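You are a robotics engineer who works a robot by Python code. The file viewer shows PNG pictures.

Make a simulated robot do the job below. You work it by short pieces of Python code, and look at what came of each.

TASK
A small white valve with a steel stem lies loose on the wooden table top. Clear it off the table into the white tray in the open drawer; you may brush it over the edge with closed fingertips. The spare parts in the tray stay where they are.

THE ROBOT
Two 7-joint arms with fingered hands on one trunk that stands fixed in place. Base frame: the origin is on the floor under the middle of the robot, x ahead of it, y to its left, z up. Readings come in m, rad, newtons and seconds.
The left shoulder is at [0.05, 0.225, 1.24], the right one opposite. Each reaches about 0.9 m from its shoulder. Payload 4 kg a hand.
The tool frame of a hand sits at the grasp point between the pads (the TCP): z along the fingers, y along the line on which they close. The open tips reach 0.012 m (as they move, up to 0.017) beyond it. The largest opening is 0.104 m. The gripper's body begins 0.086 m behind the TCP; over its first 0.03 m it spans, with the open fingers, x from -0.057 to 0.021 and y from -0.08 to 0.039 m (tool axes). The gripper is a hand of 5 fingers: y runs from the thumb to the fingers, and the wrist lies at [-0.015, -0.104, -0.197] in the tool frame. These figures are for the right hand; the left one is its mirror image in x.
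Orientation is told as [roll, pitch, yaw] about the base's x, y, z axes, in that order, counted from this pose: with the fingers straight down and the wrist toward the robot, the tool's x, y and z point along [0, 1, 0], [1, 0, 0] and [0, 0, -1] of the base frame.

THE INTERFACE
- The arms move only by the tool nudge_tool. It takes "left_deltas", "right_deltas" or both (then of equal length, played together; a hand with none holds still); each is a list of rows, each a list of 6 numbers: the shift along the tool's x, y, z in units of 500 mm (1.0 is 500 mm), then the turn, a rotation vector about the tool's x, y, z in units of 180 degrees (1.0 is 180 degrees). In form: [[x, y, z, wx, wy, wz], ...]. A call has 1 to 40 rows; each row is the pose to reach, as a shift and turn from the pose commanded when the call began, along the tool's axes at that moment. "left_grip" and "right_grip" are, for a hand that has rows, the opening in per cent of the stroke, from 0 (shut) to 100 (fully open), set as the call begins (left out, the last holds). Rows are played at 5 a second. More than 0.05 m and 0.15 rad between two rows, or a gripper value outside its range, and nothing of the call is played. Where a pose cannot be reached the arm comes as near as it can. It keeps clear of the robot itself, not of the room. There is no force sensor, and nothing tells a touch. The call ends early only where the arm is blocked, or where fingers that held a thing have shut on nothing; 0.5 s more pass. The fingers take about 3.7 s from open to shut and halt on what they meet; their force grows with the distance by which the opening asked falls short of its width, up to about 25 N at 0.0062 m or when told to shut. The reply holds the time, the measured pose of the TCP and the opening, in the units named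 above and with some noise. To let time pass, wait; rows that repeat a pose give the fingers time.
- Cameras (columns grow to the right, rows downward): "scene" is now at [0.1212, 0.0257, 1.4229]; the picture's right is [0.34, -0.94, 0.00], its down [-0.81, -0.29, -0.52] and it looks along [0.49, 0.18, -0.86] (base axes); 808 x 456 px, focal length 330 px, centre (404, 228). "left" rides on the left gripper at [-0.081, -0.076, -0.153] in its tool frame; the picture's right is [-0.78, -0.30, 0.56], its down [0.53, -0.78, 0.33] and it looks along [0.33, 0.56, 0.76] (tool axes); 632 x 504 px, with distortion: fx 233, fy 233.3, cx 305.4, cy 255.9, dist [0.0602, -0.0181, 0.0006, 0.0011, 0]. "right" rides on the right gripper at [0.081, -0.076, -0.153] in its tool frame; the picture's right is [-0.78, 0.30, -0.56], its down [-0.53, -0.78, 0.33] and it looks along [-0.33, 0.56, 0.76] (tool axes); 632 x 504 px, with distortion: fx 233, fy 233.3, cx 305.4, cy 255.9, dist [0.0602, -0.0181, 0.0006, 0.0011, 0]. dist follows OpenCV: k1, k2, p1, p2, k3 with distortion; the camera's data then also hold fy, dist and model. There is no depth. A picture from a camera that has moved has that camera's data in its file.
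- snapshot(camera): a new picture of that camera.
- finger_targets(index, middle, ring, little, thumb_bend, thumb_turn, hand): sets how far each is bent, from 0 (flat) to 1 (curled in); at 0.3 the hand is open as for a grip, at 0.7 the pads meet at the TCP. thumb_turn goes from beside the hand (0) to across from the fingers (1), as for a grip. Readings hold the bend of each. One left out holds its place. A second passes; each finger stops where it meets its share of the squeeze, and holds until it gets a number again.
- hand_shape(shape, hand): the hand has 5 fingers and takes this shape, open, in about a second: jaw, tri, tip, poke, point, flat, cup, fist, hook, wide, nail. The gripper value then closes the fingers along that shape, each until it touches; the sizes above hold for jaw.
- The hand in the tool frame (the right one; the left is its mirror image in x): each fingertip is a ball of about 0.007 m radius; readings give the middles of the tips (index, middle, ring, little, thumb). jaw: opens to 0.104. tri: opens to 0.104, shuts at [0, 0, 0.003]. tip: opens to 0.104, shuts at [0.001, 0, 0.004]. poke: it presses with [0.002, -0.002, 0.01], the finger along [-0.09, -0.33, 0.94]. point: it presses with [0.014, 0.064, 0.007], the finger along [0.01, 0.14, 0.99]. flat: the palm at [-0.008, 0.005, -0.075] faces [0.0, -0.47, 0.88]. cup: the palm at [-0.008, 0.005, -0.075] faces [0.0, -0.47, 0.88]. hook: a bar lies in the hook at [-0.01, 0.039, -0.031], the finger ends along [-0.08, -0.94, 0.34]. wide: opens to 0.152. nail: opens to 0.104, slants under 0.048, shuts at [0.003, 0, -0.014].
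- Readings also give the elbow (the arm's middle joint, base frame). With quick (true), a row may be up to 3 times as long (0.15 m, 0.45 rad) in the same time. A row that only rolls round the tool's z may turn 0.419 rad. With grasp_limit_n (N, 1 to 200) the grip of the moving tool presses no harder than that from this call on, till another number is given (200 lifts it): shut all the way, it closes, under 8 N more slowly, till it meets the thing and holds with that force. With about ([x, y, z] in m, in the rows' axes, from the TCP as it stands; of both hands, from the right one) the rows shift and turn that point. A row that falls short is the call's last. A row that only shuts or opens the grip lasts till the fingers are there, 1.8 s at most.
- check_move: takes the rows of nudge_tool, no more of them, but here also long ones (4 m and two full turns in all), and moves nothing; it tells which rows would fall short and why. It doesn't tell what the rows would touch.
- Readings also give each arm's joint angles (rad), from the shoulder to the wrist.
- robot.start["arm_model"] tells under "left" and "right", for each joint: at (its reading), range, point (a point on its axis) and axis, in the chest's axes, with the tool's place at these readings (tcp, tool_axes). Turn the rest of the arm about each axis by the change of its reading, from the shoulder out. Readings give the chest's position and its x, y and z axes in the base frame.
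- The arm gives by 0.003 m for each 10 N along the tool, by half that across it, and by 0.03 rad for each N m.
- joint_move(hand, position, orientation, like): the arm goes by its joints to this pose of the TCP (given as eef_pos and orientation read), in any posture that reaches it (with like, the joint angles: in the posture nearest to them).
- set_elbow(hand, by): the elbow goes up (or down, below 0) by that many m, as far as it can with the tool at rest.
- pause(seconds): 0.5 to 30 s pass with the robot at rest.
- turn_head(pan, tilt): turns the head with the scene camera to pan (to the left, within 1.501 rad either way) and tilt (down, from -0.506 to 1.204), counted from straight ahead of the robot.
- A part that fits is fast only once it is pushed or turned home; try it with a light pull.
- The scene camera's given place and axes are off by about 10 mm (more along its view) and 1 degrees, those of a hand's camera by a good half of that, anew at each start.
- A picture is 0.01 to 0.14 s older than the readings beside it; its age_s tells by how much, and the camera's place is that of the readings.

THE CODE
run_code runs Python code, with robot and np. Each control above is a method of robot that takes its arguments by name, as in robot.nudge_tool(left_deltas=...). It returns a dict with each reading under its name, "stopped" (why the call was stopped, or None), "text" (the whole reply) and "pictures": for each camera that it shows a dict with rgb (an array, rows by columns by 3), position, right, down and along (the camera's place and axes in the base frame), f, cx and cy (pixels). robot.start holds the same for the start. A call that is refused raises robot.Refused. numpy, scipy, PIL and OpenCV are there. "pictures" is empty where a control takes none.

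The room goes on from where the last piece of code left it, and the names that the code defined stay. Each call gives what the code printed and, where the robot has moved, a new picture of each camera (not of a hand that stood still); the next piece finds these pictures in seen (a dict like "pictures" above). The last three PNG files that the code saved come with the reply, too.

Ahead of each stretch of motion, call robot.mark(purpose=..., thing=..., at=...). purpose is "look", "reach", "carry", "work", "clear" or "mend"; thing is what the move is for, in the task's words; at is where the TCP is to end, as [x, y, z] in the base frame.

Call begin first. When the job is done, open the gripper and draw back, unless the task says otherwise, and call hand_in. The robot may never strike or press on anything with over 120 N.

Request:
begin()

```text
The code runs in /workdir/runs/start0.
time: 0.0
left_eef_pos: [0.3496, 0.4551, 0.9887]
left_orientation: [0.0, -0.001, 0.497]
left_opening: 0.1037
left_shape: jaw
left_bend: [0.3, 0.3, 0.3, 0.3, 0.3, 0.97]
left_fingertips: [[-0.0061, 0.0581, 0.003], [0.0113, 0.0597, 0.0049], [0.0286, 0.0596, 0.0001], [0.0429, 0.0569, -0.0188], [-0.0001, -0.059, 0.0027]]
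left_joint angles: [-0.449, 0.843, 0.66, 2.403, 0.698, -1.604, 0.693]
left_elbow: [-0.0321, 0.4944, 1.0301]
right_eef_pos: [0.6385, 0.0003, 0.9533]
right_orientation: [0.0, 0.0, 0.497]
right_opening: 0.1038
right_shape: jaw
right_bend: [0.3, 0.3, 0.3, 0.3, 0.3, 0.97]
right_fingertips: [[0.0056, 0.0566, 0.0029], [-0.011, 0.0585, 0.0048], [-0.0277, 0.0588, -0.0002], [-0.043, 0.0579, -0.0185], [-0.0008, -0.0587, 0.0016]]
right_joint angles: [0.857, 0.145, -0.707, 1.44, 0.517, -1.382, 0.234]
right_elbow: [0.3227, -0.262, 1.0239]
chest position: [0.0, 0.0009, 1.241]
chest axes: [[1.0, 0.0, 0.0], [0.0, 1.0, 0.0], [0.0, 0.0, 1.0]]
head pan, tilt: [0.346, 1.028]
at 0 s; pictures: scene, right, left
```

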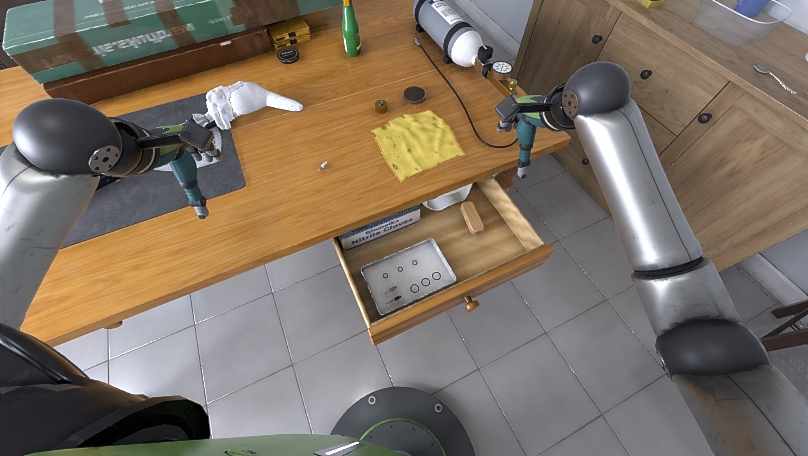

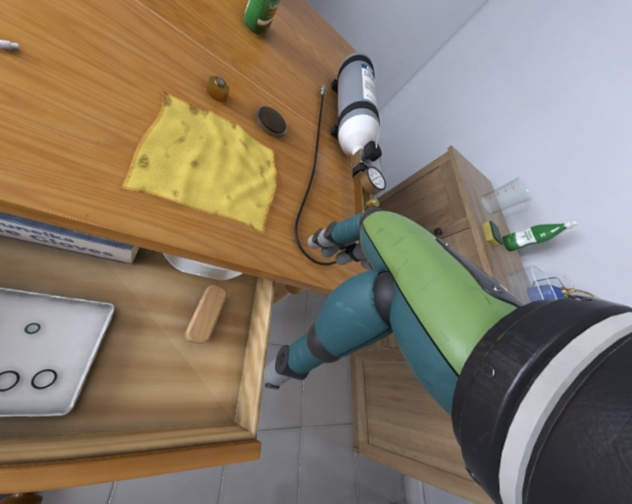

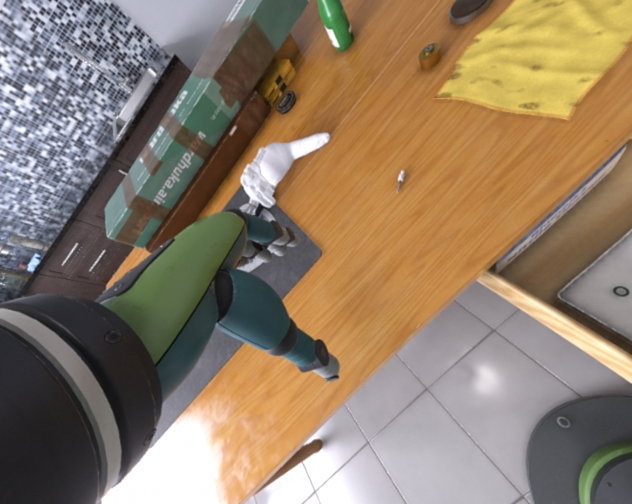

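```python
import numpy as np, cv2
from PIL import Image
S=robot.start
print(S.keys())
P0=S['pictures']
for k,p in P0.items():
    print(k,{a:(b if a!='rgb' else b.shape) for a,b in p.items()})
    Image.fromarray(p['rgb']).save(f'start_{k}_raw.png')
print(S['arm_model'])
def crop(p,x0,y0,x1,y1,s,name):
    im=Image.fromarray(p['rgb']).crop((x0,y0,x1,y1)).resize(((x1-x0)*s,(y1-y0)*s),Image.BICUBIC); im.save(name)
crop(P0['scene'],290,130,570,360,4,'a.png')
crop(P0['left'],360,140,440,220,10,'b.png')
crop(P0['right'],0,0,320,504,3,'c.png')
```

```text
dict_keys(['stopped', 'text', 'time', 'left_eef_pos', 'left_orientation', 'left_opening', 'left_shape', 'left_bend', 'left_fingertips', 'left_joint angles', 'left_elbow', 'right_eef_pos', 'right_orientation', 'right_opening', 'right_shape', 'right_bend', 'right_fingertips', 'right_joint angles', 'right_elbow', 'chest position', 'chest axes', 'head pan, tilt', 'pictures', 'arm_model'])
scene {'position': array([0.1212, 0.0257, 1.4229]), 'right': array([ 0.3394, -0.9406,  0.    ]), 'down': array([-0.8051, -0.2905, -0.5172]), 'along': array([ 0.4865,  0.1755, -0.8559]), 'f': 329.6, 'cx': 404.0, 'cy': 228.0, 'age_s': 0.028, 'rgb': (456, 808, 3)}
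right {'position': array([0.5332, 0.0336, 1.1043]), 'right': array([ 0.6316, -0.5391,  0.5571]), 'down': array([-0.4265, -0.8417, -0.3309]), 'along': array([ 0.6473, -0.0286, -0.7616]), 'f': 233.0, 'cx': 305.4, 'cy': 255.9, 'fy': 233.3, 'dist': array([ 0.0602, -0.0181,  0.0006,  0.0011,  0.    ]), 'model': 'radial', 'age_s': 0.04, 'rgb': (504, 632, 3)}
left {'position': array([0.3207, 0.3478, 1.1417]), 'right': array([ 0.111 , -0.8236, -0.5563]), 'down': array([-0.9381,  0.0981, -0.3324]), 'along': array([ 0.3282,  0.5587, -0.7616]), 'f': 233.0, 'cx': 305.4, 'cy': 255.9, 'fy': 233.3, 'dist': array([ 0.0602, -0.0181,  0.0006,  0.0011,  0.    ]), 'model': 'radial', 'age_s': 0.025, 'rgb': (504, 632, 3)}
{'left': {'at': [-0.44907, 0.84212, 0.65991, 2.40297, 0.69761, -1.60466, 0.69255], 'range': [[-1.15192, 2.96706], [-0.40143, 2.56563], [-2.56563, 2.56563], [0.03491, 2.51327], [-2.86234, 2.86234], [-2.00713, 2.00713], [-3.00197, 3.00197]], 'point': [[0.05, 0.155, 0.0], [0.05, 0.225, 0.0], [0.0197, 0.3033, -0.063], [-0.033, 0.4943, -0.2086], [0.0639, 0.4812, -0.1639], [0.2494, 0.4191, -0.0539], [0.2785, 0.4349, -0.0979]], 'axis': [[0.0, -1.0, 0.0], [0.9008, 0.0, -0.4342], [0.2891, -0.7461, 0.5998], [0.2964, -0.526, -0.7972], [-0.8267, 0.2767, -0.49], [-0.0802, -0.9198, -0.3842], [-0.5286, -0.2875, 0.7987]], 'slides': [False, False, False, False, False, False, False], 'tcp': [0.3483, 0.4558, -0.2512], 'tool_axes': [[-0.4779, 0.8784, 0.0], [0.8784, 0.4779, -0.0001], [-0.0001, -0.0001, -1.0]]}, 'right': {'at': [0.85748, 0.14451, -0.70738, 1.44025, 0.51732, -1.38213, 0.2337], 'range': [[-1.15192, 2.96706], [-0.40143, 2.56563], [-2.56563, 2.56563], [0.03491, 2.51327], [-2.86234, 2.86234], [-2.00713, 2.00713], [-3.00197, 3.00197]], 'point': [[0.05, -0.155, 0.0], [0.05, -0.225, 0.0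], [0.1286, -0.2401, -0.068], [0.3233, -0.2625, -0.2164], [0.4064, -0.2017, -0.1857], [0.5547, -0.0629, -0.0904], [0.5837, -0.047, -0.1343]], 'axis': [[0.0, -1.0, 0.0], [-0.6544, 0.0, -0.7561], [0.7483, -0.144, -0.6476], [0.3425, -0.7522, 0.563], [0.6607, 0.6188, 0.4249], [0.628, -0.7658, 0.1387], [0.5279, 0.2881, -0.799]], 'slides': [False, False, False, False, False, False, False], 'tcp': [0.6391, 0.0003, -0.2876], 'tool_axes': [[-0.4785, 0.8781, 0.0005], [0.8781, 0.4785, -0.0006], [-0.0007, 0.0002, -1.0]]}}
at 0 s; pictures: a.png, b.png, c.png
```

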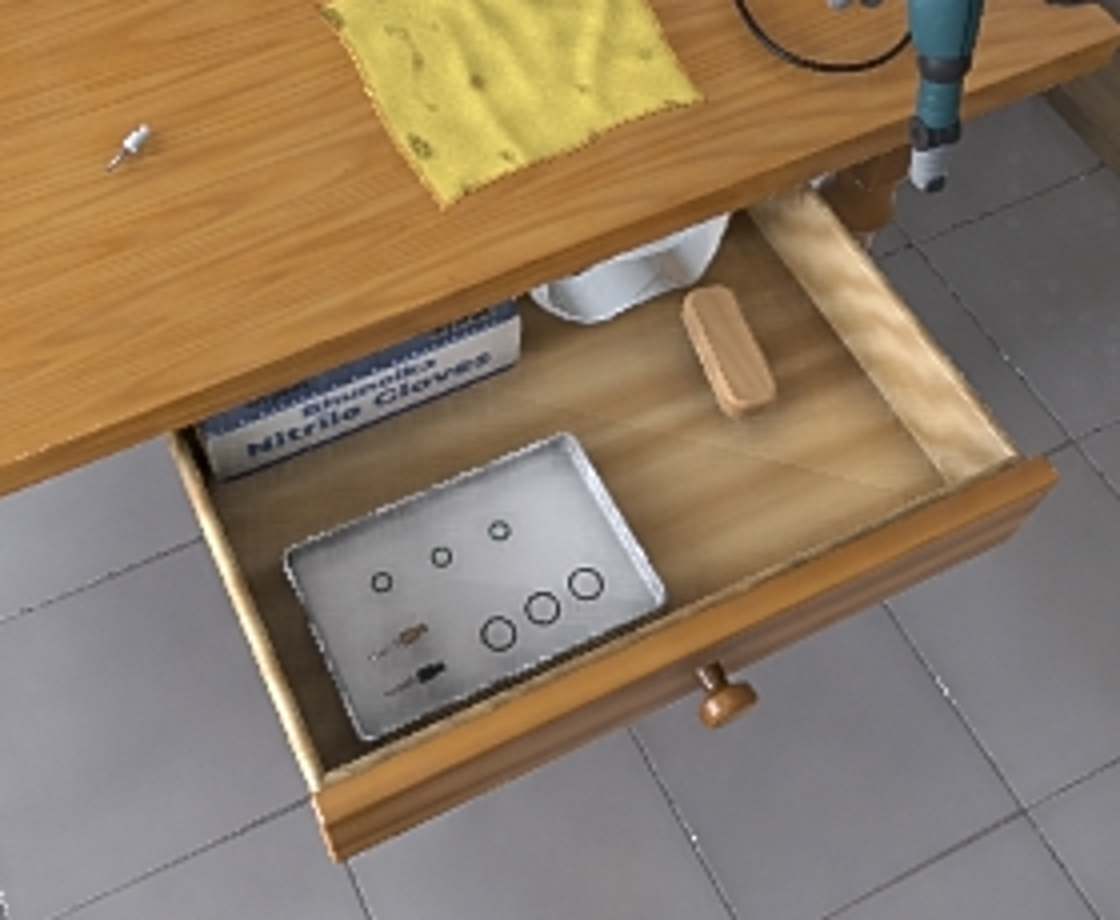

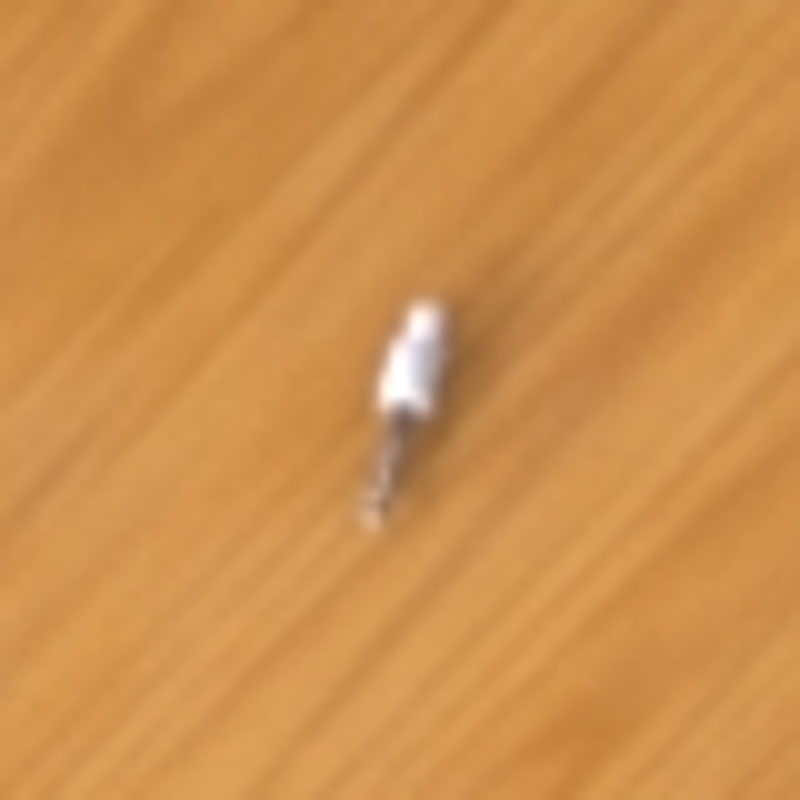

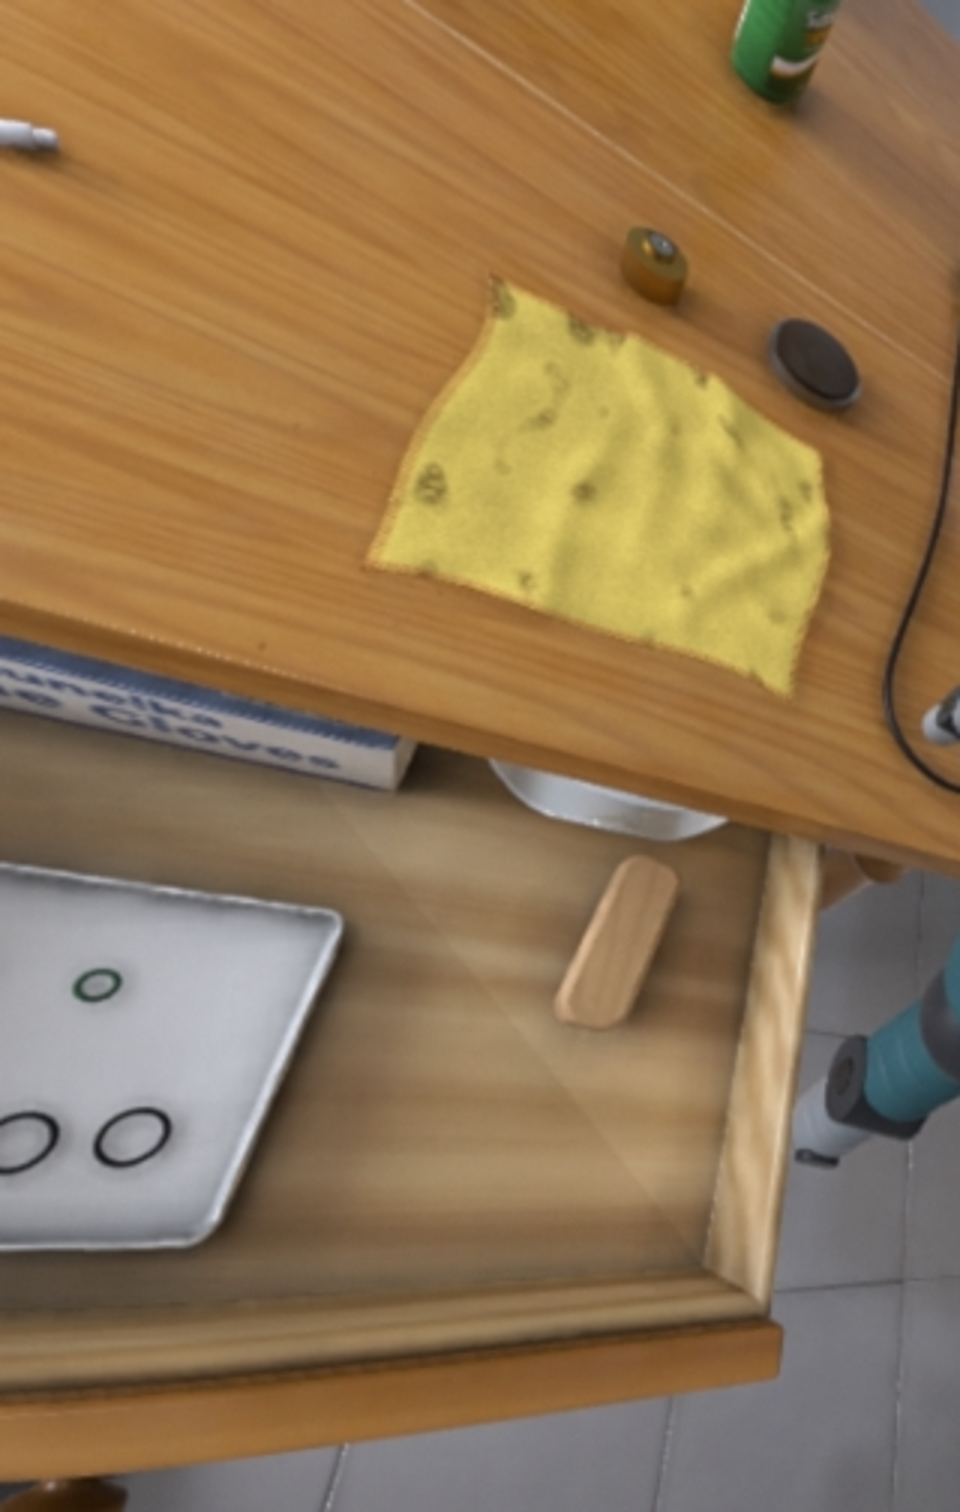

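```python
def snap(cam,n=6):
    ims=[]
    for i in range(n):
        r=robot.snapshot(camera=cam); p=r['pictures'][cam]; ims.append(p['rgb'].astype(float))
    q=dict(p); q['rgb']=np.mean(ims,0).round().astype(np.uint8); return q
PA={c:snap(c) for c in ['scene','left','right']}
for c in PA: print({a:b for a,b in PA[c].items() if a in('position','right','down','along')})
def grid(p,x0,y0,x1,y1,s,name,step=10):
    im=np.array(Image.fromarray(p['rgb']).crop((x0,y0,x1,y1)).resize(((x1-x0)*s,(y1-y0)*s),Image.BICUBIC))
    for x in range((x0//step+1)*step,x1,step):
        X=int((x-x0+.5)*s); cv2.line(im,(X,0),(X,8),(255,0,0),1); cv2.putText(im,str(x),(X-12,20),0,.38,(0,0,255),1)
    for y in range((y0//step+1)*step,y1,step):
        Y=int((y-y0+.5)*s); cv2.line(im,(0,Y),(8,Y),(255,0,0),1); cv2.putText(im,str(y),(10,Y+4),0,.38,(0,0,255),1)
    Image.fromarray(im).save(name)
grid(PA['scene'],260,40,480,200,6,'a.png')
grid(PA['left'],300,0,632,220,4,'b.png')
grid(PA['left'],450,120,632,400,5,'c.png')
```

```text
{'position': array([0.1212, 0.0257, 1.4229]), 'right': array([ 0.3394, -0.9406,  0.    ]), 'down': array([-0.8051, -0.2905, -0.5172]), 'along': array([ 0.4865,  0.1755, -0.8559])}
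{'position': array([0.3207, 0.3478, 1.1417]), 'right': array([ 0.111 , -0.8236, -0.5563]), 'down': array([-0.9381,  0.0981, -0.3324]), 'along': array([ 0.3282,  0.5587, -0.7616])}
{'position': array([0.5332, 0.0336, 1.1043]), 'right': array([ 0.6316, -0.5391,  0.5571]), 'down': array([-0.4265, -0.8417, -0.3309]), 'along': array([ 0.6473, -0.0286, -0.7616])}
at 0 s; pictures: a.png, b.png, c.png
```

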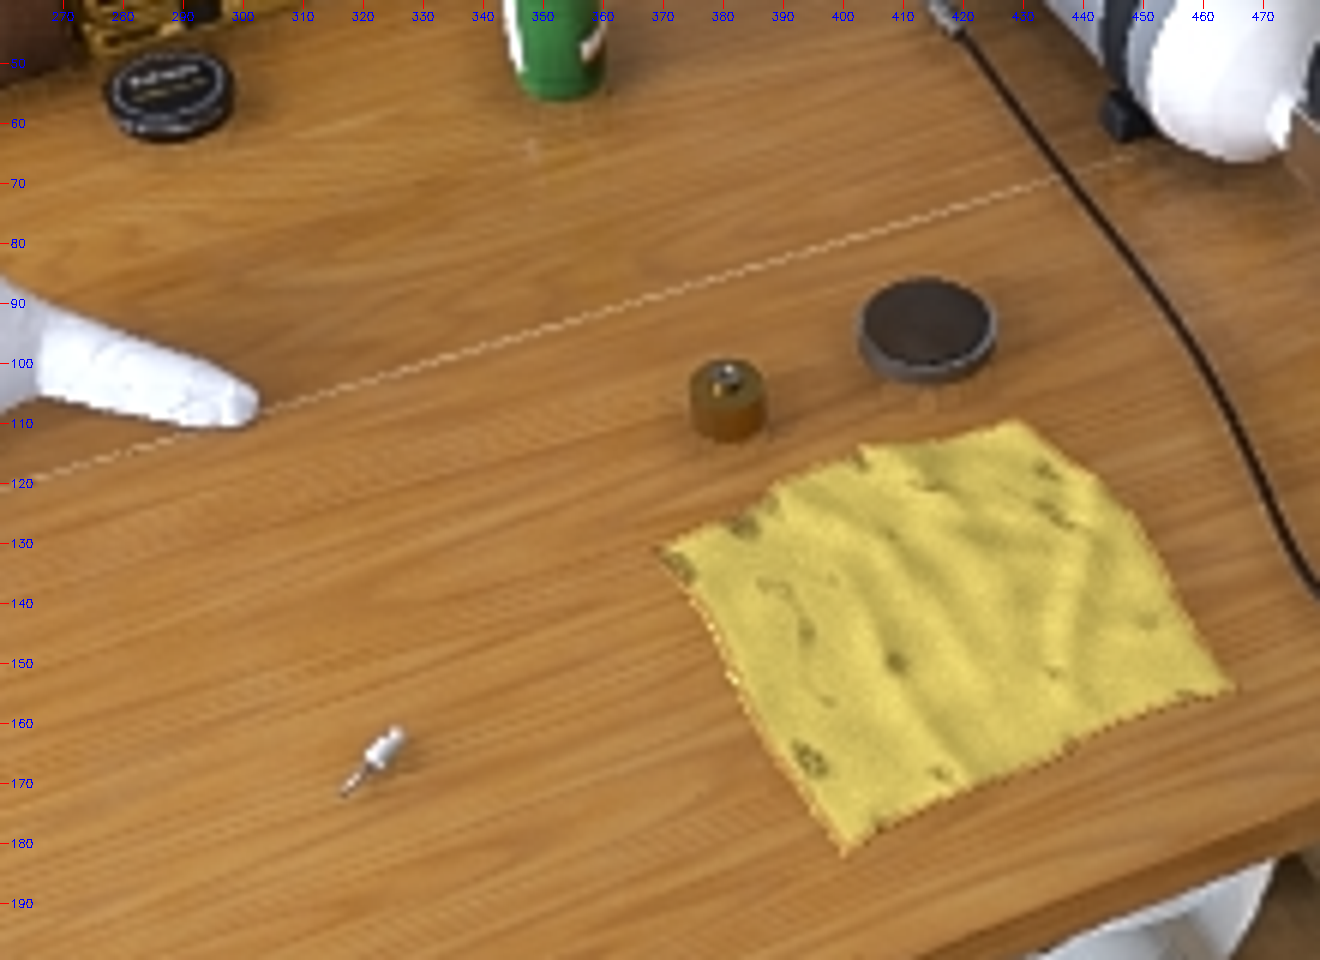

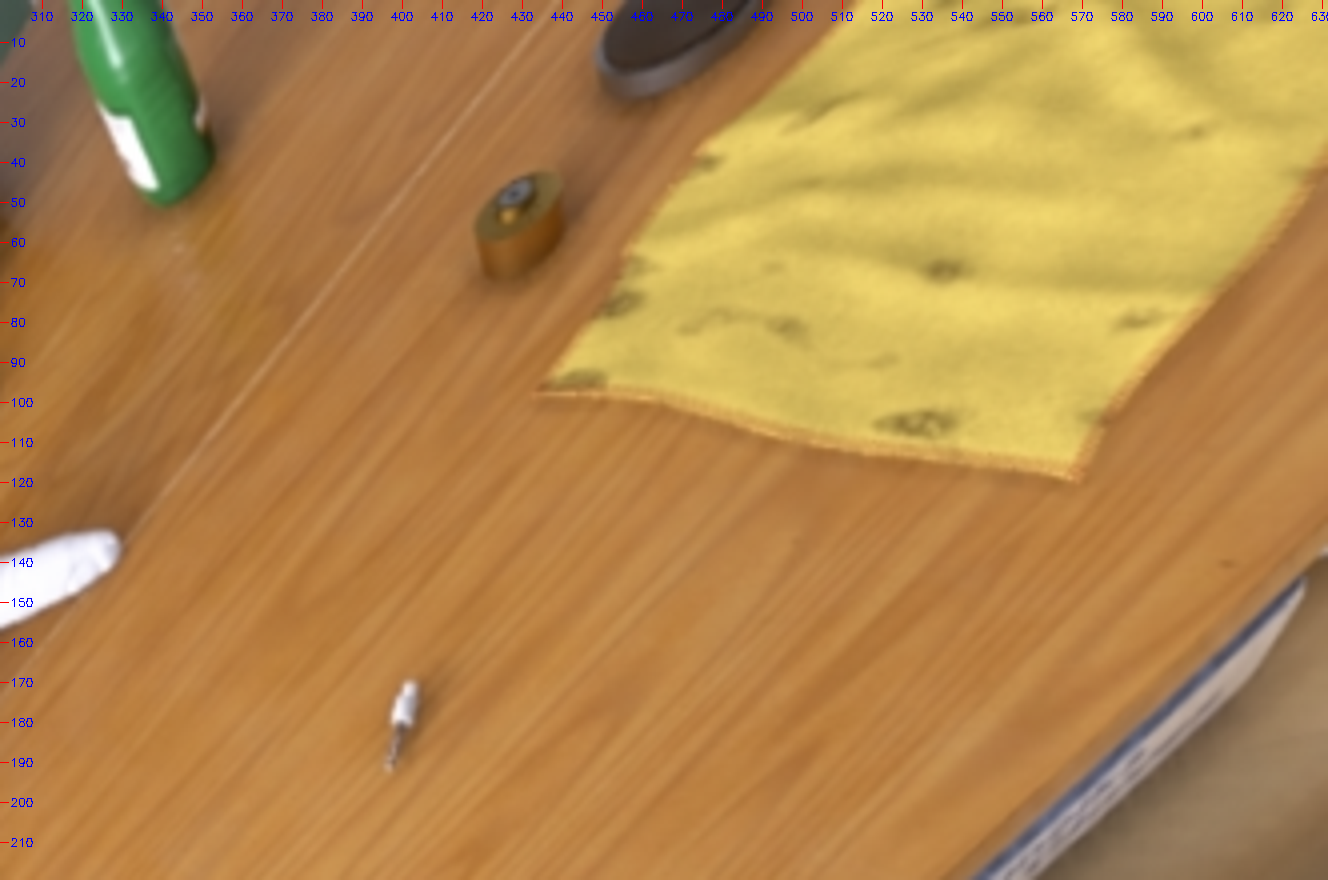

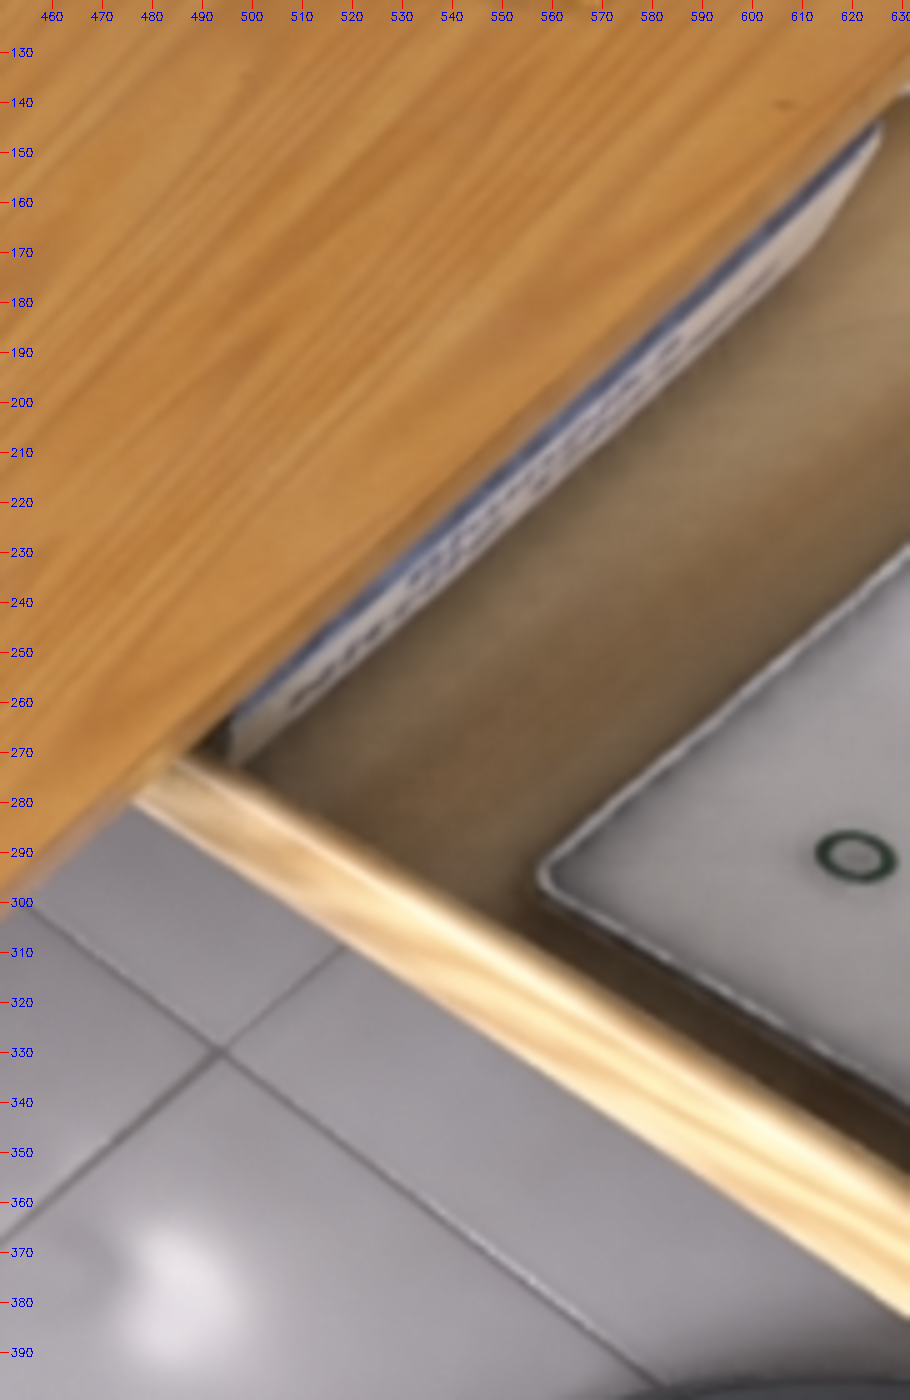

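```python
grid(PA['right'],0,20,300,250,4,'a.png')
grid(PA['right'],0,220,300,480,4,'b.png')
grid(PA['scene'],320,170,570,360,5,'c.png')
```

```text
at 0 s; pictures: a.png, b.png, c.png
```

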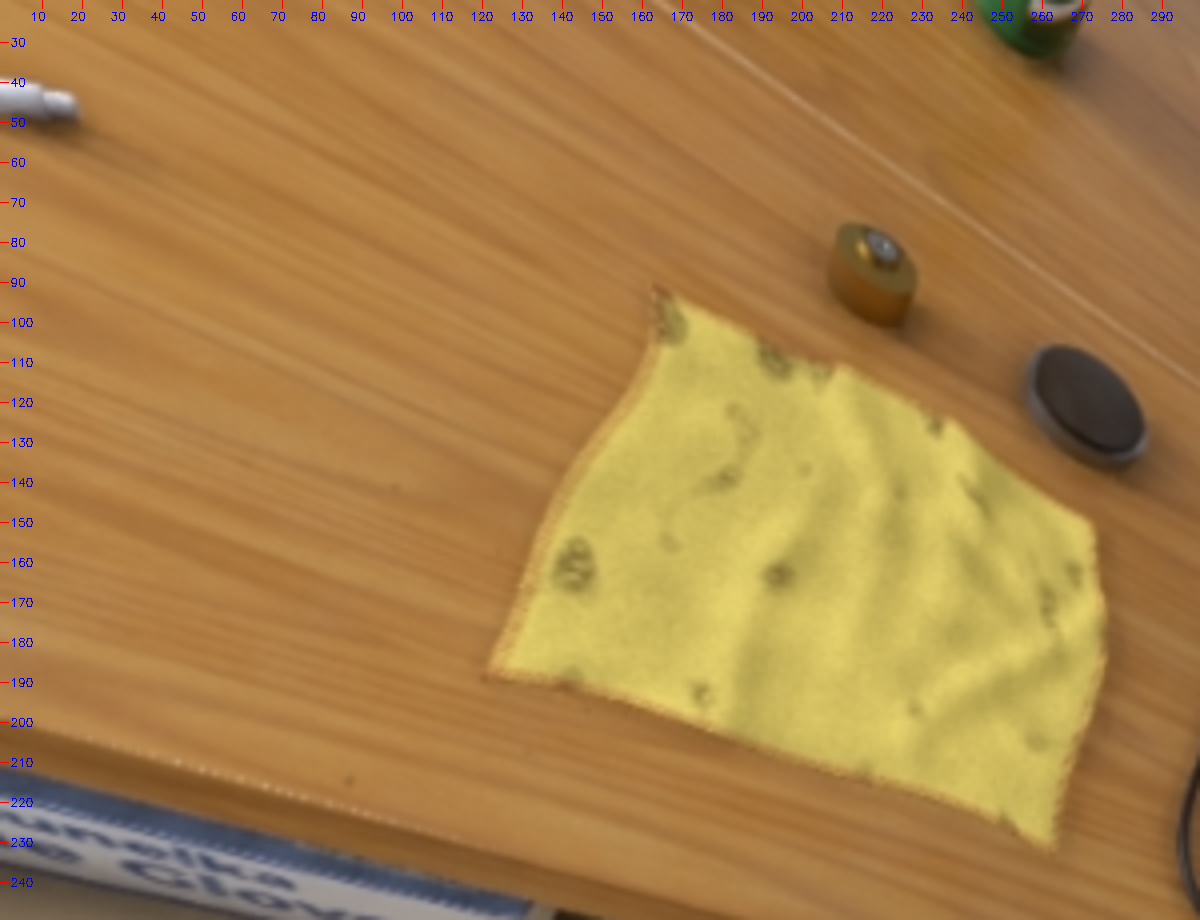

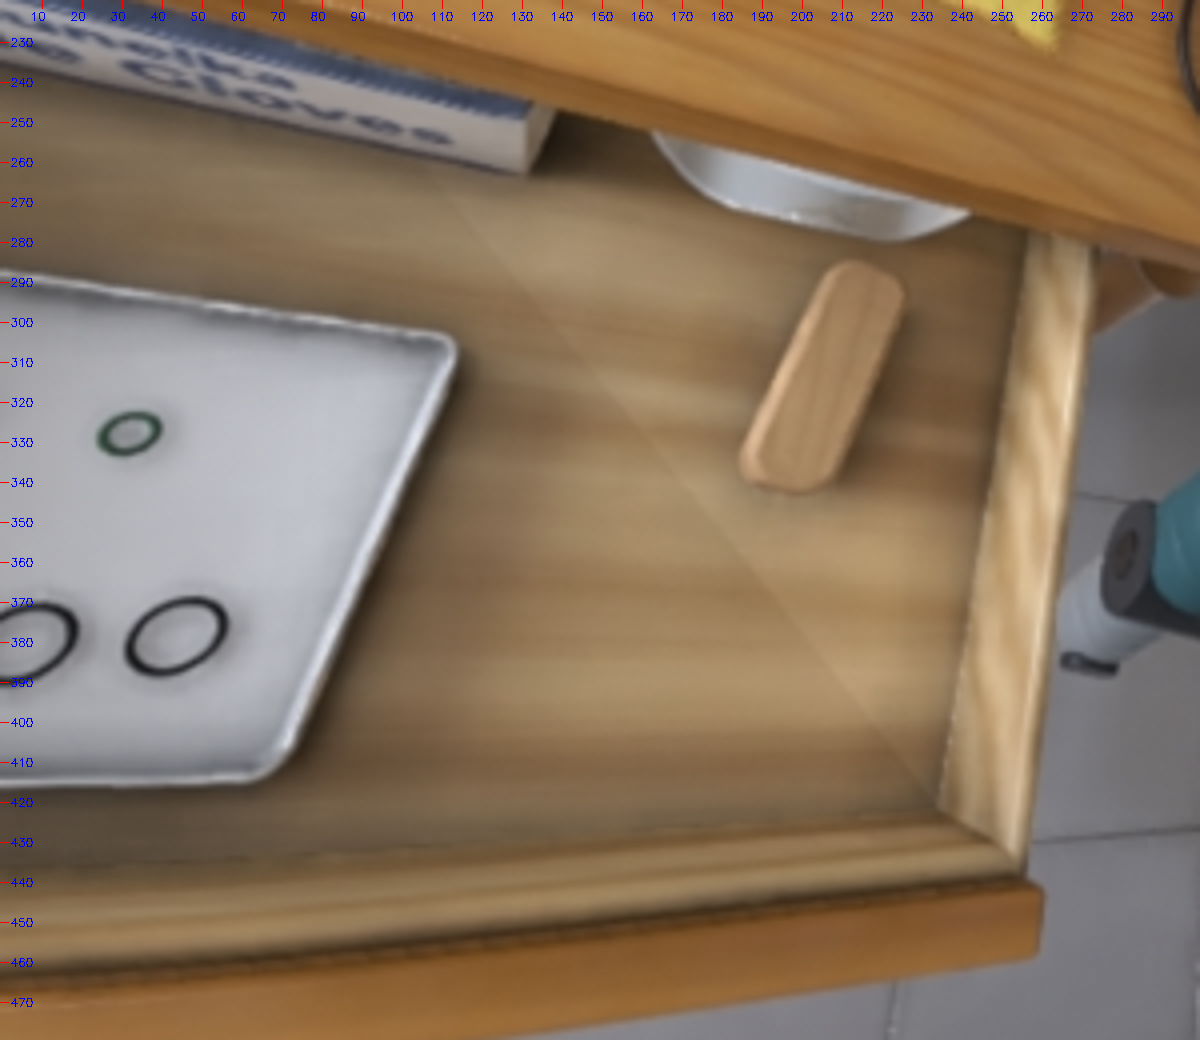

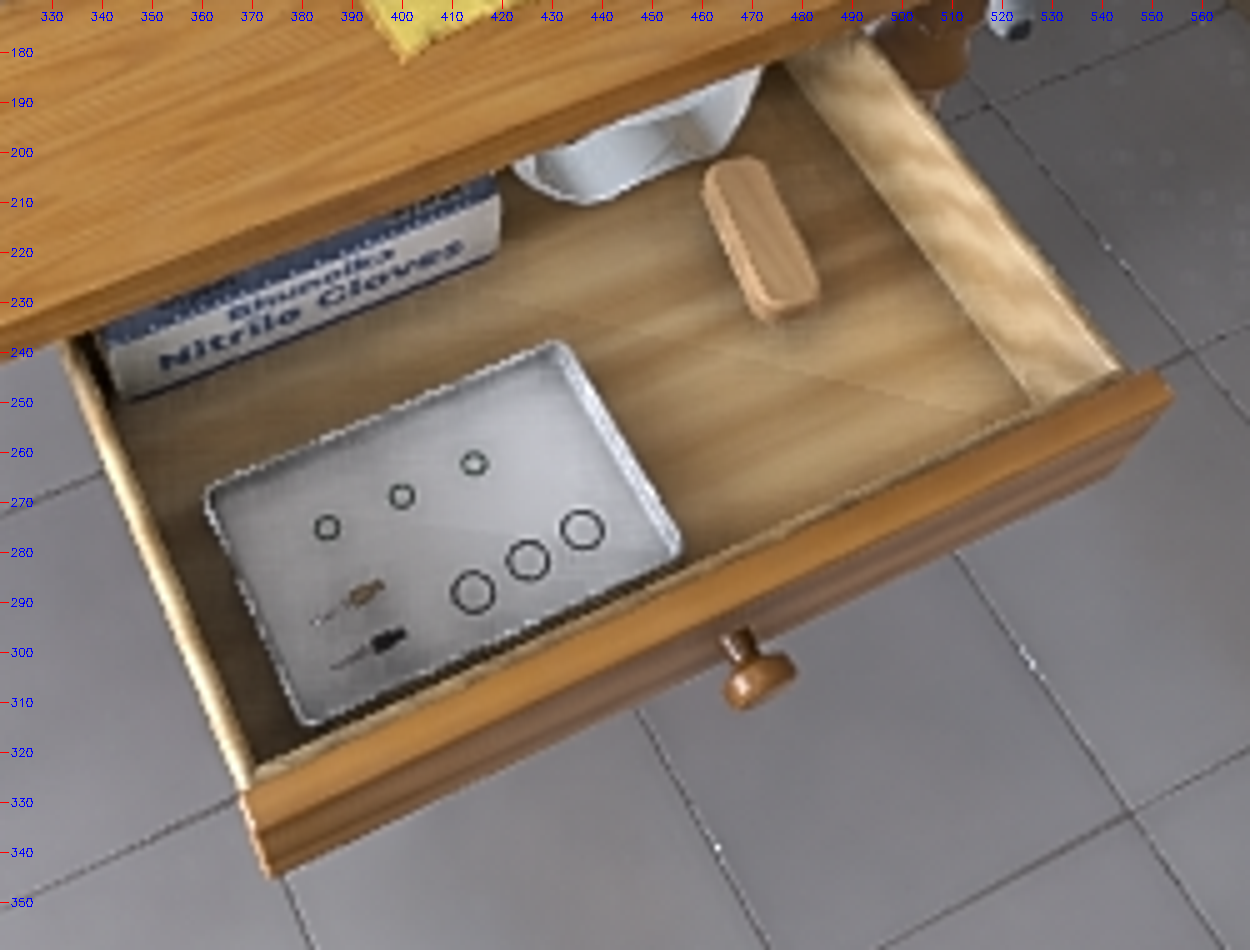

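```python
from scipy.spatial.transform import Rotation as Rot
from scipy.optimize import least_squares
def camR(p):
    R=np.array([p['right'],p['down'],p['along']]).T
    u,_,vt=np.linalg.svd(R); return u@vt
def KD(p):
    return np.array([[p['f'],0,p['cx']],[0,p.get('fy',p['f']),p['cy']],[0,0,1.]]), np.array(p.get('dist',np.zeros(5)),float)
def pose(p,c=None):
    R=camR(p); t=np.array(p['position'],float)
    if c is not None:
        t=t+R@c[:3]; R=R@Rot.from_rotvec(c[3:]).as_matrix()
    return R,t
def proj(p,X,c=None):
    R,t=pose(p,c); K,D=KD(p); Y=(np.atleast_2d(X)-t)@R
    x=Y[:,0]/Y[:,2]; y=Y[:,1]/Y[:,2]; r2=x*x+y*y; k=1+D[0]*r2+D[1]*r2**2+D[4]*r2**3
    xd=x*k+2*D[2]*x*y+D[3]*(r2+2*x*x); yd=y*k+D[2]*(r2+2*y*y)+2*D[3]*x*y
    return np.c_[K[0,0]*xd+K[0,2],K[1,1]*yd+K[1,2]].squeeze()
def ray(p,uv,c=None):
    R,t=pose(p,c); K,D=KD(p)
    n=cv2.undistortPointsIter(np.array([[uv]],float),K,D,None,None,(3,100,1e-9))[0,0]
    d=R@np.array([n[0],n[1],1]); return t,d/np.linalg.norm(d)
def onz(p,uv,z,c=None):
    t,d=ray(p,uv,c); return t+d*(z-t[2])/d[2]
def tri(rs):
    A=sum(np.eye(3)-np.outer(d,d) for t,d in rs); b=sum((np.eye(3)-np.outer(d,d))@t for t,d in rs); return np.linalg.solve(A,b)
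obs={
'vtip':{'scene':(326.2,161.5),'left':(402.3,170.3),'right':(18.5,46.5)},
'vstem':{'scene':(316.7,172),'left':(396.8,192)},
'vbody':{'scene':(323,165),'left':(400.5,177.3)},
'A':{'scene':(394.5,166.2),'left':(529.5,105.3),'right':(143,161)},
'B':{'scene':(408.8,149.7),'left':(535,67),'right':(194,163.3)},
'C':{'scene':(416.2,168.3),'left':(584,79.5),'right':(174.8,192.5)},
'cnl':{'scene':(400,182),'left':(568.8,120),'right':(121,188.8)},
'cfl':{'scene':(368.8,130.8),'left':(433.3,98.8),'right':(163.3,90.8)},
'cnr':{'scene':(465.8,154.2),'right':(263,232.5)},
'brass':{'scene':(380.8,101.8),'left':(428.5,47),'right':(220,80.3)},
'knot':{'left':(606.3,140.5),'right':(86.8,214.8)},
'g1':{'scene':(384.9,274.9),'left':(620.5,290.9)},
'g3':{'scene':(414.3,262.1),'right':(32,327.8)},
'b3':{'scene':(435.9,275.5),'right':(43.8,378.5)},
'boxl':{'scene':(345.5,249.9),'left':(495.9,273.1)},
'boxr':{'scene':(419.3,219.9),'left':(611.9,170.5),'right':(131,263.3)},
'dfr':{'scene':(554.3,248.9),'right':(259.5,457.5)},
}
np.set_printoptions(precision=4,suppress=True,linewidth=150)
X0={k:tri([ray(PA[c],uv) for c,uv in o.items()]) for k,o in obs.items()}
cams=['scene','left','right']; keys=list(obs)
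sig={'scene':np.array([.007,.007,.012,.012,.012,.012]),'left':np.array([.004,.004,.006,.007,.007,.007]),'right':np.array([.004,.004,.006,.007,.007,.007])}
def res(v):
    C={c:v[6*i:6*i+6] for i,c in enumerate(cams)}; r=[C[c]/sig[c] for c in cams]
    for j,k in enumerate(keys):
        for c,uv in obs[k].items(): r.append((proj(PA[c],v[18+3*j:21+3*j],C[c])-uv)/0.6)
    return np.concatenate(r)
s=least_squares(res,np.r_[np.zeros(18),np.concatenate([X0[k] for k in keys])])
cov=np.linalg.inv(s.jac.T@s.jac); sd=np.sqrt(np.diag(cov))
C={c:s.x[6*i:6*i+6] for i,c in enumerate(cams)}; print(C,s.cost)
for j,k in enumerate(keys): print(k,X0[k],s.x[18+3*j:21+3*j],sd[18+3*j:21+3*j])
```

```text
{'scene': array([-0.0027, -0.0059,  0.0156,  0.0021, -0.0036, -0.0099]), 'left': array([-0.0006,  0.0038, -0.0019, -0.0036,  0.0006,  0.0037]), 'right': array([0.0028, 0.0007, 0.0015, 0.0018, 0.0046, 0.0045])} 8.307138959390642
vtip [0.6137 0.4224 0.7758] [0.6181 0.4271 0.7697] [0.0058 0.0057 0.0084]
vstem [0.5912 0.4411 0.752 ] [0.5824 0.4389 0.7612] [0.0066 0.006  0.01  ]
vbody [0.6134 0.4319 0.7608] [0.6048 0.4303 0.7693] [0.0068 0.0059 0.0096]
A [0.6653 0.2545 0.7694] [0.6686 0.2573 0.7659] [0.0062 0.0039 0.0081]
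B [0.7317 0.2392 0.7696] [0.7353 0.2421 0.7658] [0.0072 0.0039 0.0083]
C [0.6786 0.1998 0.7684] [0.6811 0.2023 0.7659] [0.0063 0.0036 0.0081]
cnl [0.6231 0.223  0.7663] [0.6255 0.2253 0.7634] [0.0055 0.0036 0.008 ]
cfl [0.7572 0.368  0.7707] [0.7627 0.3735 0.7642] [0.0079 0.0053 0.0086]
cnr [0.7442 0.0853 0.7954] [0.7734 0.0944 0.7658] [0.0103 0.0041 0.012 ]
brass [0.8545 0.3687 0.7967] [0.8615 0.3735 0.7911] [0.0097 0.0055 0.0085]
knot [0.5774 0.203  0.7708] [0.5795 0.202  0.7642] [0.0049 0.0035 0.0079]
g1 [0.4293 0.1862 0.6261] [0.4236 0.1904 0.6466] [0.004  0.0038 0.0101]
g3 [0.475  0.1297 0.6482] [0.4809 0.1333 0.6503] [0.0043 0.0037 0.0102]
b3 [0.4592 0.0668 0.6444] [0.4652 0.0708 0.6501] [0.0042 0.0039 0.0101]
boxl [0.4613 0.3136 0.6265] [0.4543 0.3131 0.6465] [0.0044 0.0044 0.0106]
boxr [0.6034 0.1606 0.6511] [0.605  0.163  0.6498] [0.0056 0.0037 0.0101]
dfr [ 0.5946 -0.1897  0.7057] [ 0.5925 -0.1739  0.7285] [0.0053 0.0066 0.009 ]
at 0 s; pictures: none, as the robot has not moved
```

```python
zt=0.763
sc=lambda X,Y:(320+X/5-.5,170+Y/5-.5)
rc=lambda X,Y,y0:(X/4-.5,y0+Y/4-.5)
E=[onz(PA['scene'],sc(*q),zt,C['scene']) for q in [(0,332),(400,170),(820,5)]]+[onz(PA['right'],rc(*q,20),zt,C['right']) for q in [(178,762),(390,818)]]
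print(np.array(E))
e=E[2]-E[0]; e/=np.linalg.norm(e); n=np.array([-e[1],e[0],0]); print(e,n,np.arctan2(n[1],n[0]))
loc=lambda X:np.array([(X-E[0])@e,(X-E[0])@n,X[2]])
for nm,q,z in [('tray FL',(200,490),.662),('tray FR',(562,337),.662),('tray NR',(688,552),.662),('tray NL',(307,730),.662),('g1',(327,527),.649),('g2',(402,496),.649),('g3',(474,463),.649),('b1',(473,592),.649),('b2',(528,560),.649),('b3',(582,530),.649),('v1',(365,593),.652),('v2',(387,640),.652),('dr NL',(245,790),.728),('dr NR',(1125,372),.728),('dr out NL',(250,830),.728)]:
    X=onz(PA['scene'],sc(*q),z,C['scene']); print(nm,X,loc(X))
for k in ['vtip','vbody','vstem']:
    for c in obs[k]:
        X=onz(PA[c],obs[k][c],zt+(.005 if k!='vstem' else .003),C[c]); print(k,c,X,loc(X))
def ortho(p,c,z,x0,x1,y0,y1,res):
    xs=np.arange(x1,x0,-res); ys=np.arange(y1,y0,-res); XX,YY=np.meshgrid(xs,ys,indexing='ij')
    uv=proj(p,np.c_[XX.ravel(),YY.ravel(),np.full(XX.size,z)],c).astype(np.float32)
    return cv2.remap(p['rgb'],uv[:,0].reshape(XX.shape),uv[:,1].reshape(XX.shape),cv2.INTER_CUBIC)
Image.fromarray(ortho(PA['scene'],C['scene'],zt,0.1,1.0,-.3,.9,.001)).save('a.png')
Image.fromarray(np.hstack([ortho(PA[c],C[c],zt+.005,0.56,.64,.39,.47,.0002) for c in cams])).save('b.png')
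grid(PA['scene'],100,80,260,240,6,'c.png')
```

```text
[[0.4157 0.3416 0.763 ]
 [0.5637 0.2035 0.763 ]
 [0.7371 0.0376 0.763 ]
 [0.5507 0.2193 0.763 ]
 [0.5826 0.1887 0.763 ]]
[ 0.7265 -0.6872  0.    ] [0.6872 0.7265 0.    ] 0.8132096229756132
tray FL [0.4139 0.2538 0.662 ] [ 0.059 -0.065  0.662]
tray FR [0.5602 0.1123 0.662 ] [ 0.2625 -0.0673  0.662 ]
tray NR [0.467  0.0178 0.662 ] [ 0.2597 -0.2     0.662 ]
tray NL [0.3215 0.158  0.662 ] [ 0.0577 -0.1981  0.662 ]
g1 [0.4226 0.1899 0.649 ] [ 0.1092 -0.1054  0.649 ]
g2 [0.4514 0.1609 0.649 ] [ 0.1501 -0.1068  0.649 ]
g3 [0.4814 0.133  0.649 ] [ 0.1911 -0.1064  0.649 ]
b1 [0.4159 0.1103 0.649 ] [ 0.1591 -0.1679  0.649 ]
b2 [0.4411 0.0904 0.649 ] [ 0.191  -0.1651  0.649 ]
b3 [0.4656 0.0702 0.649 ] [ 0.2227 -0.1629  0.649 ]
v1 [0.3959 0.159  0.652 ] [ 0.1111 -0.1463  0.652 ]
v2 [0.3776 0.1404 0.652 ] [ 0.1105 -0.1724  0.652 ]
dr NL [0.2731 0.1613 0.728 ] [ 0.0202 -0.229   0.728 ]
dr NR [ 0.5977 -0.1499  0.728 ] [ 0.4699 -0.232   0.728 ]
dr out NL [0.2591 0.153  0.728 ] [ 0.0158 -0.2447  0.728 ]
vtip scene [0.6187 0.4287 0.768 ] [0.0876 0.2028 0.768 ]
vtip left [0.62   0.4275 0.768 ] [0.0894 0.2028 0.768 ]
vtip right [0.6184 0.4289 0.768 ] [0.0872 0.2027 0.768 ]
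vbody scene [0.605  0.4309 0.768 ] [0.0762 0.195  0.768 ]
vbody left [0.6061 0.4307 0.768 ] [0.0771 0.1956 0.768 ]
vstem scene [0.5797 0.4361 0.766 ] [0.0542 0.1813 0.766 ]
vstem left [0.5787 0.4377 0.766 ] [0.0524 0.1818 0.766 ]
at 0 s; pictures: a.png, b.png, c.png
```

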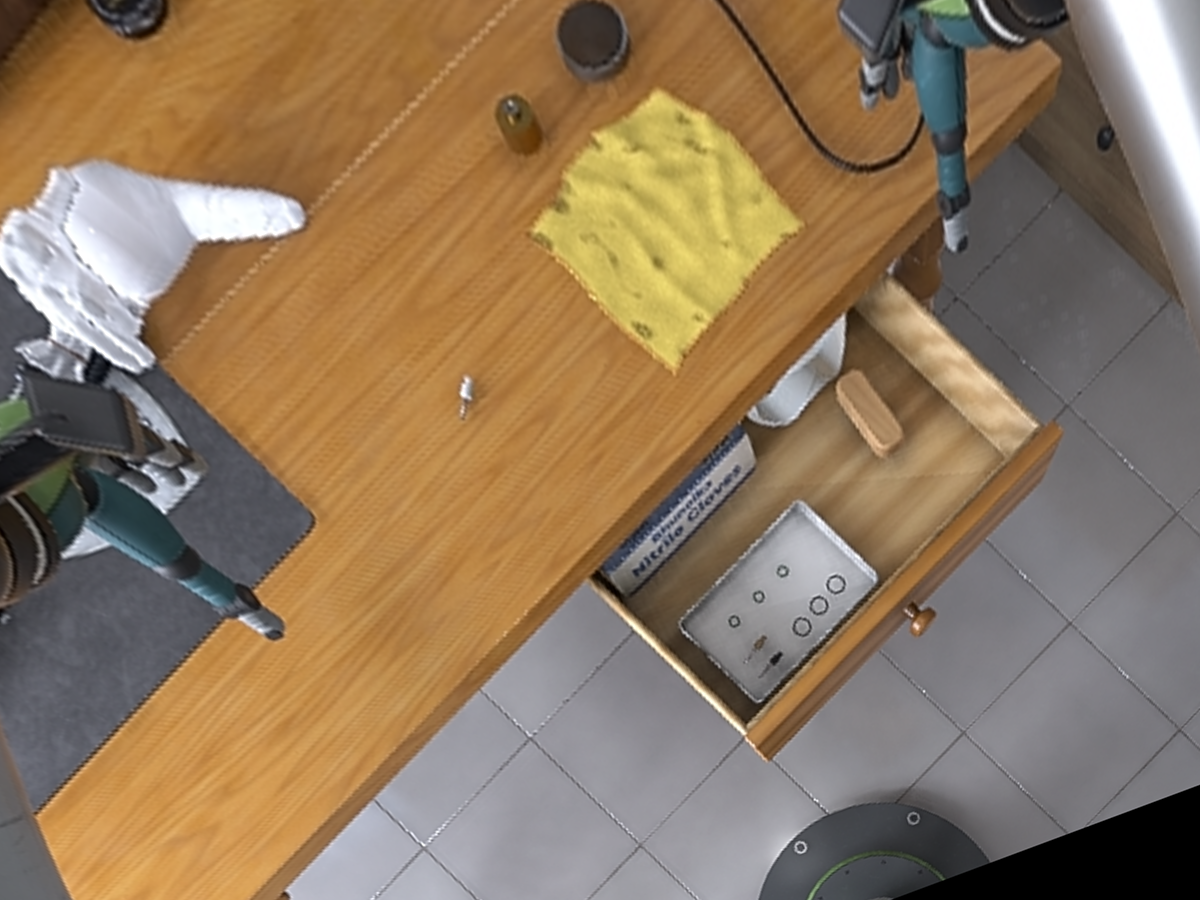

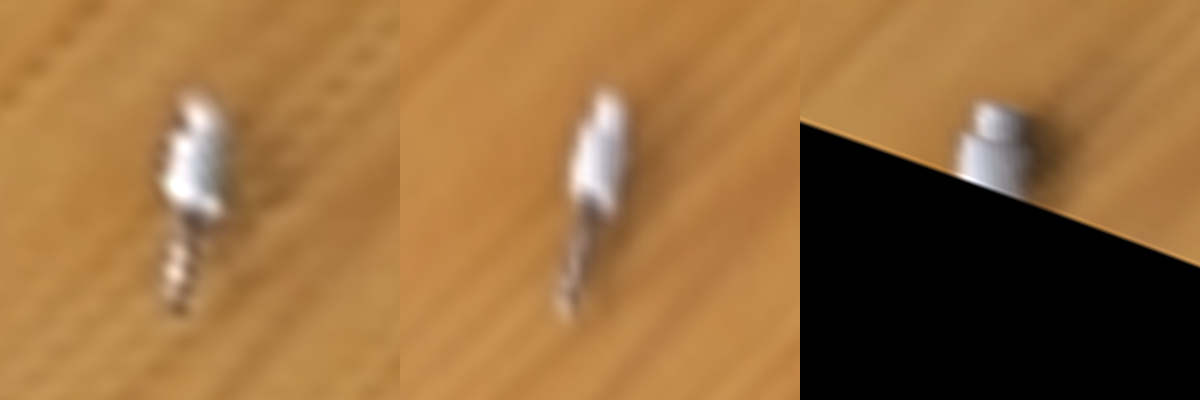

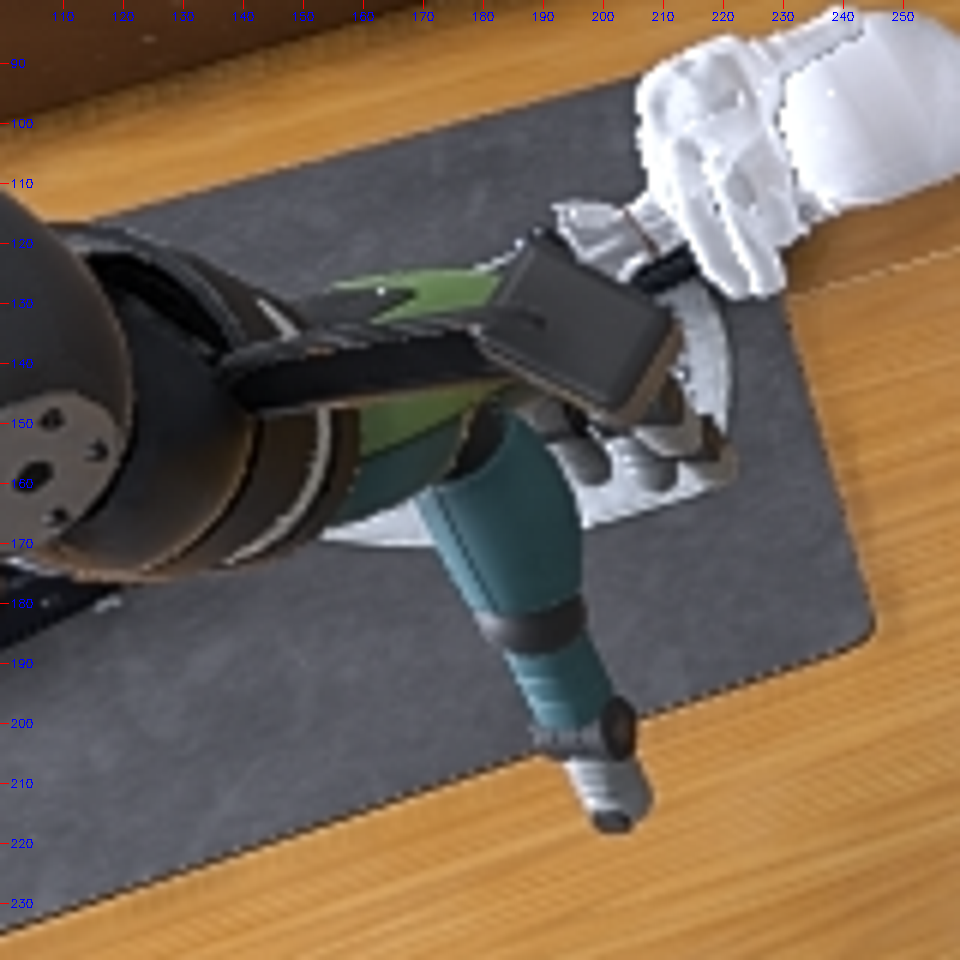

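```python
R0=np.array([[0,1,0],[1,0,0],[0,0,-1.]]).T
def Rof(rpy): return Rot.from_euler('xyz',rpy).as_matrix()@R0
def state(n=10):
    rs=[robot.snapshot(camera='left') for i in range(n)]
    out={k:np.mean([r[k] for r in rs],0) for k in ['left_eef_pos','left_orientation','left_fingertips','left_opening','left_bend'] if k in rs[0]}
    return out,rs
st,rs=state(); print(rs[0].keys()); print(st); print([r.get('left_eef_pos') for r in rs[:4]])
def rows_from(p0,R_0,poses):
    return [list(np.r_[R_0.T@(np.array(p)-p0)/.5,Rot.from_matrix(R_0.T@R).as_rotvec()/np.pi]) for p,R in poses]
cmd_p=np.array(S['left_eef_pos']); cmd_R=Rof(S['left_orientation'])
unloc=lambda a,b,z:np.r_[(E[0]+a*e+b*n)[:2],z]
plan=[([.605,.431,.82],Rof([0,0,1.35])),([.605,.431,.76],Rof([0,0,1.35])),([.605,.431,.80],Rof([0,0,1.35])),(unloc(.19,-.08,.80),Rof([0,0,.85])),(unloc(.225,-.12,.72),Rof([0,0,.81])),(unloc(.225,-.12,.645),Rof([0,0,.81]))]
print(robot.check_move(left_deltas=rows_from(cmd_p,cmd_R,plan))['text'])
```

```text
dict_keys(['stopped', 'text', 'taken', 'pictures'])
{}
[None, None, None, None]
every row is in reach
left fingertips at the last pose, as now bent (base frame): [[0.54, 0.138, 0.642], [0.528, 0.151, 0.641], [0.517, 0.163, 0.645], [0.504, 0.171, 0.664], [0.455, 0.058, 0.643]]
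at 0 s; pictures: scene
```

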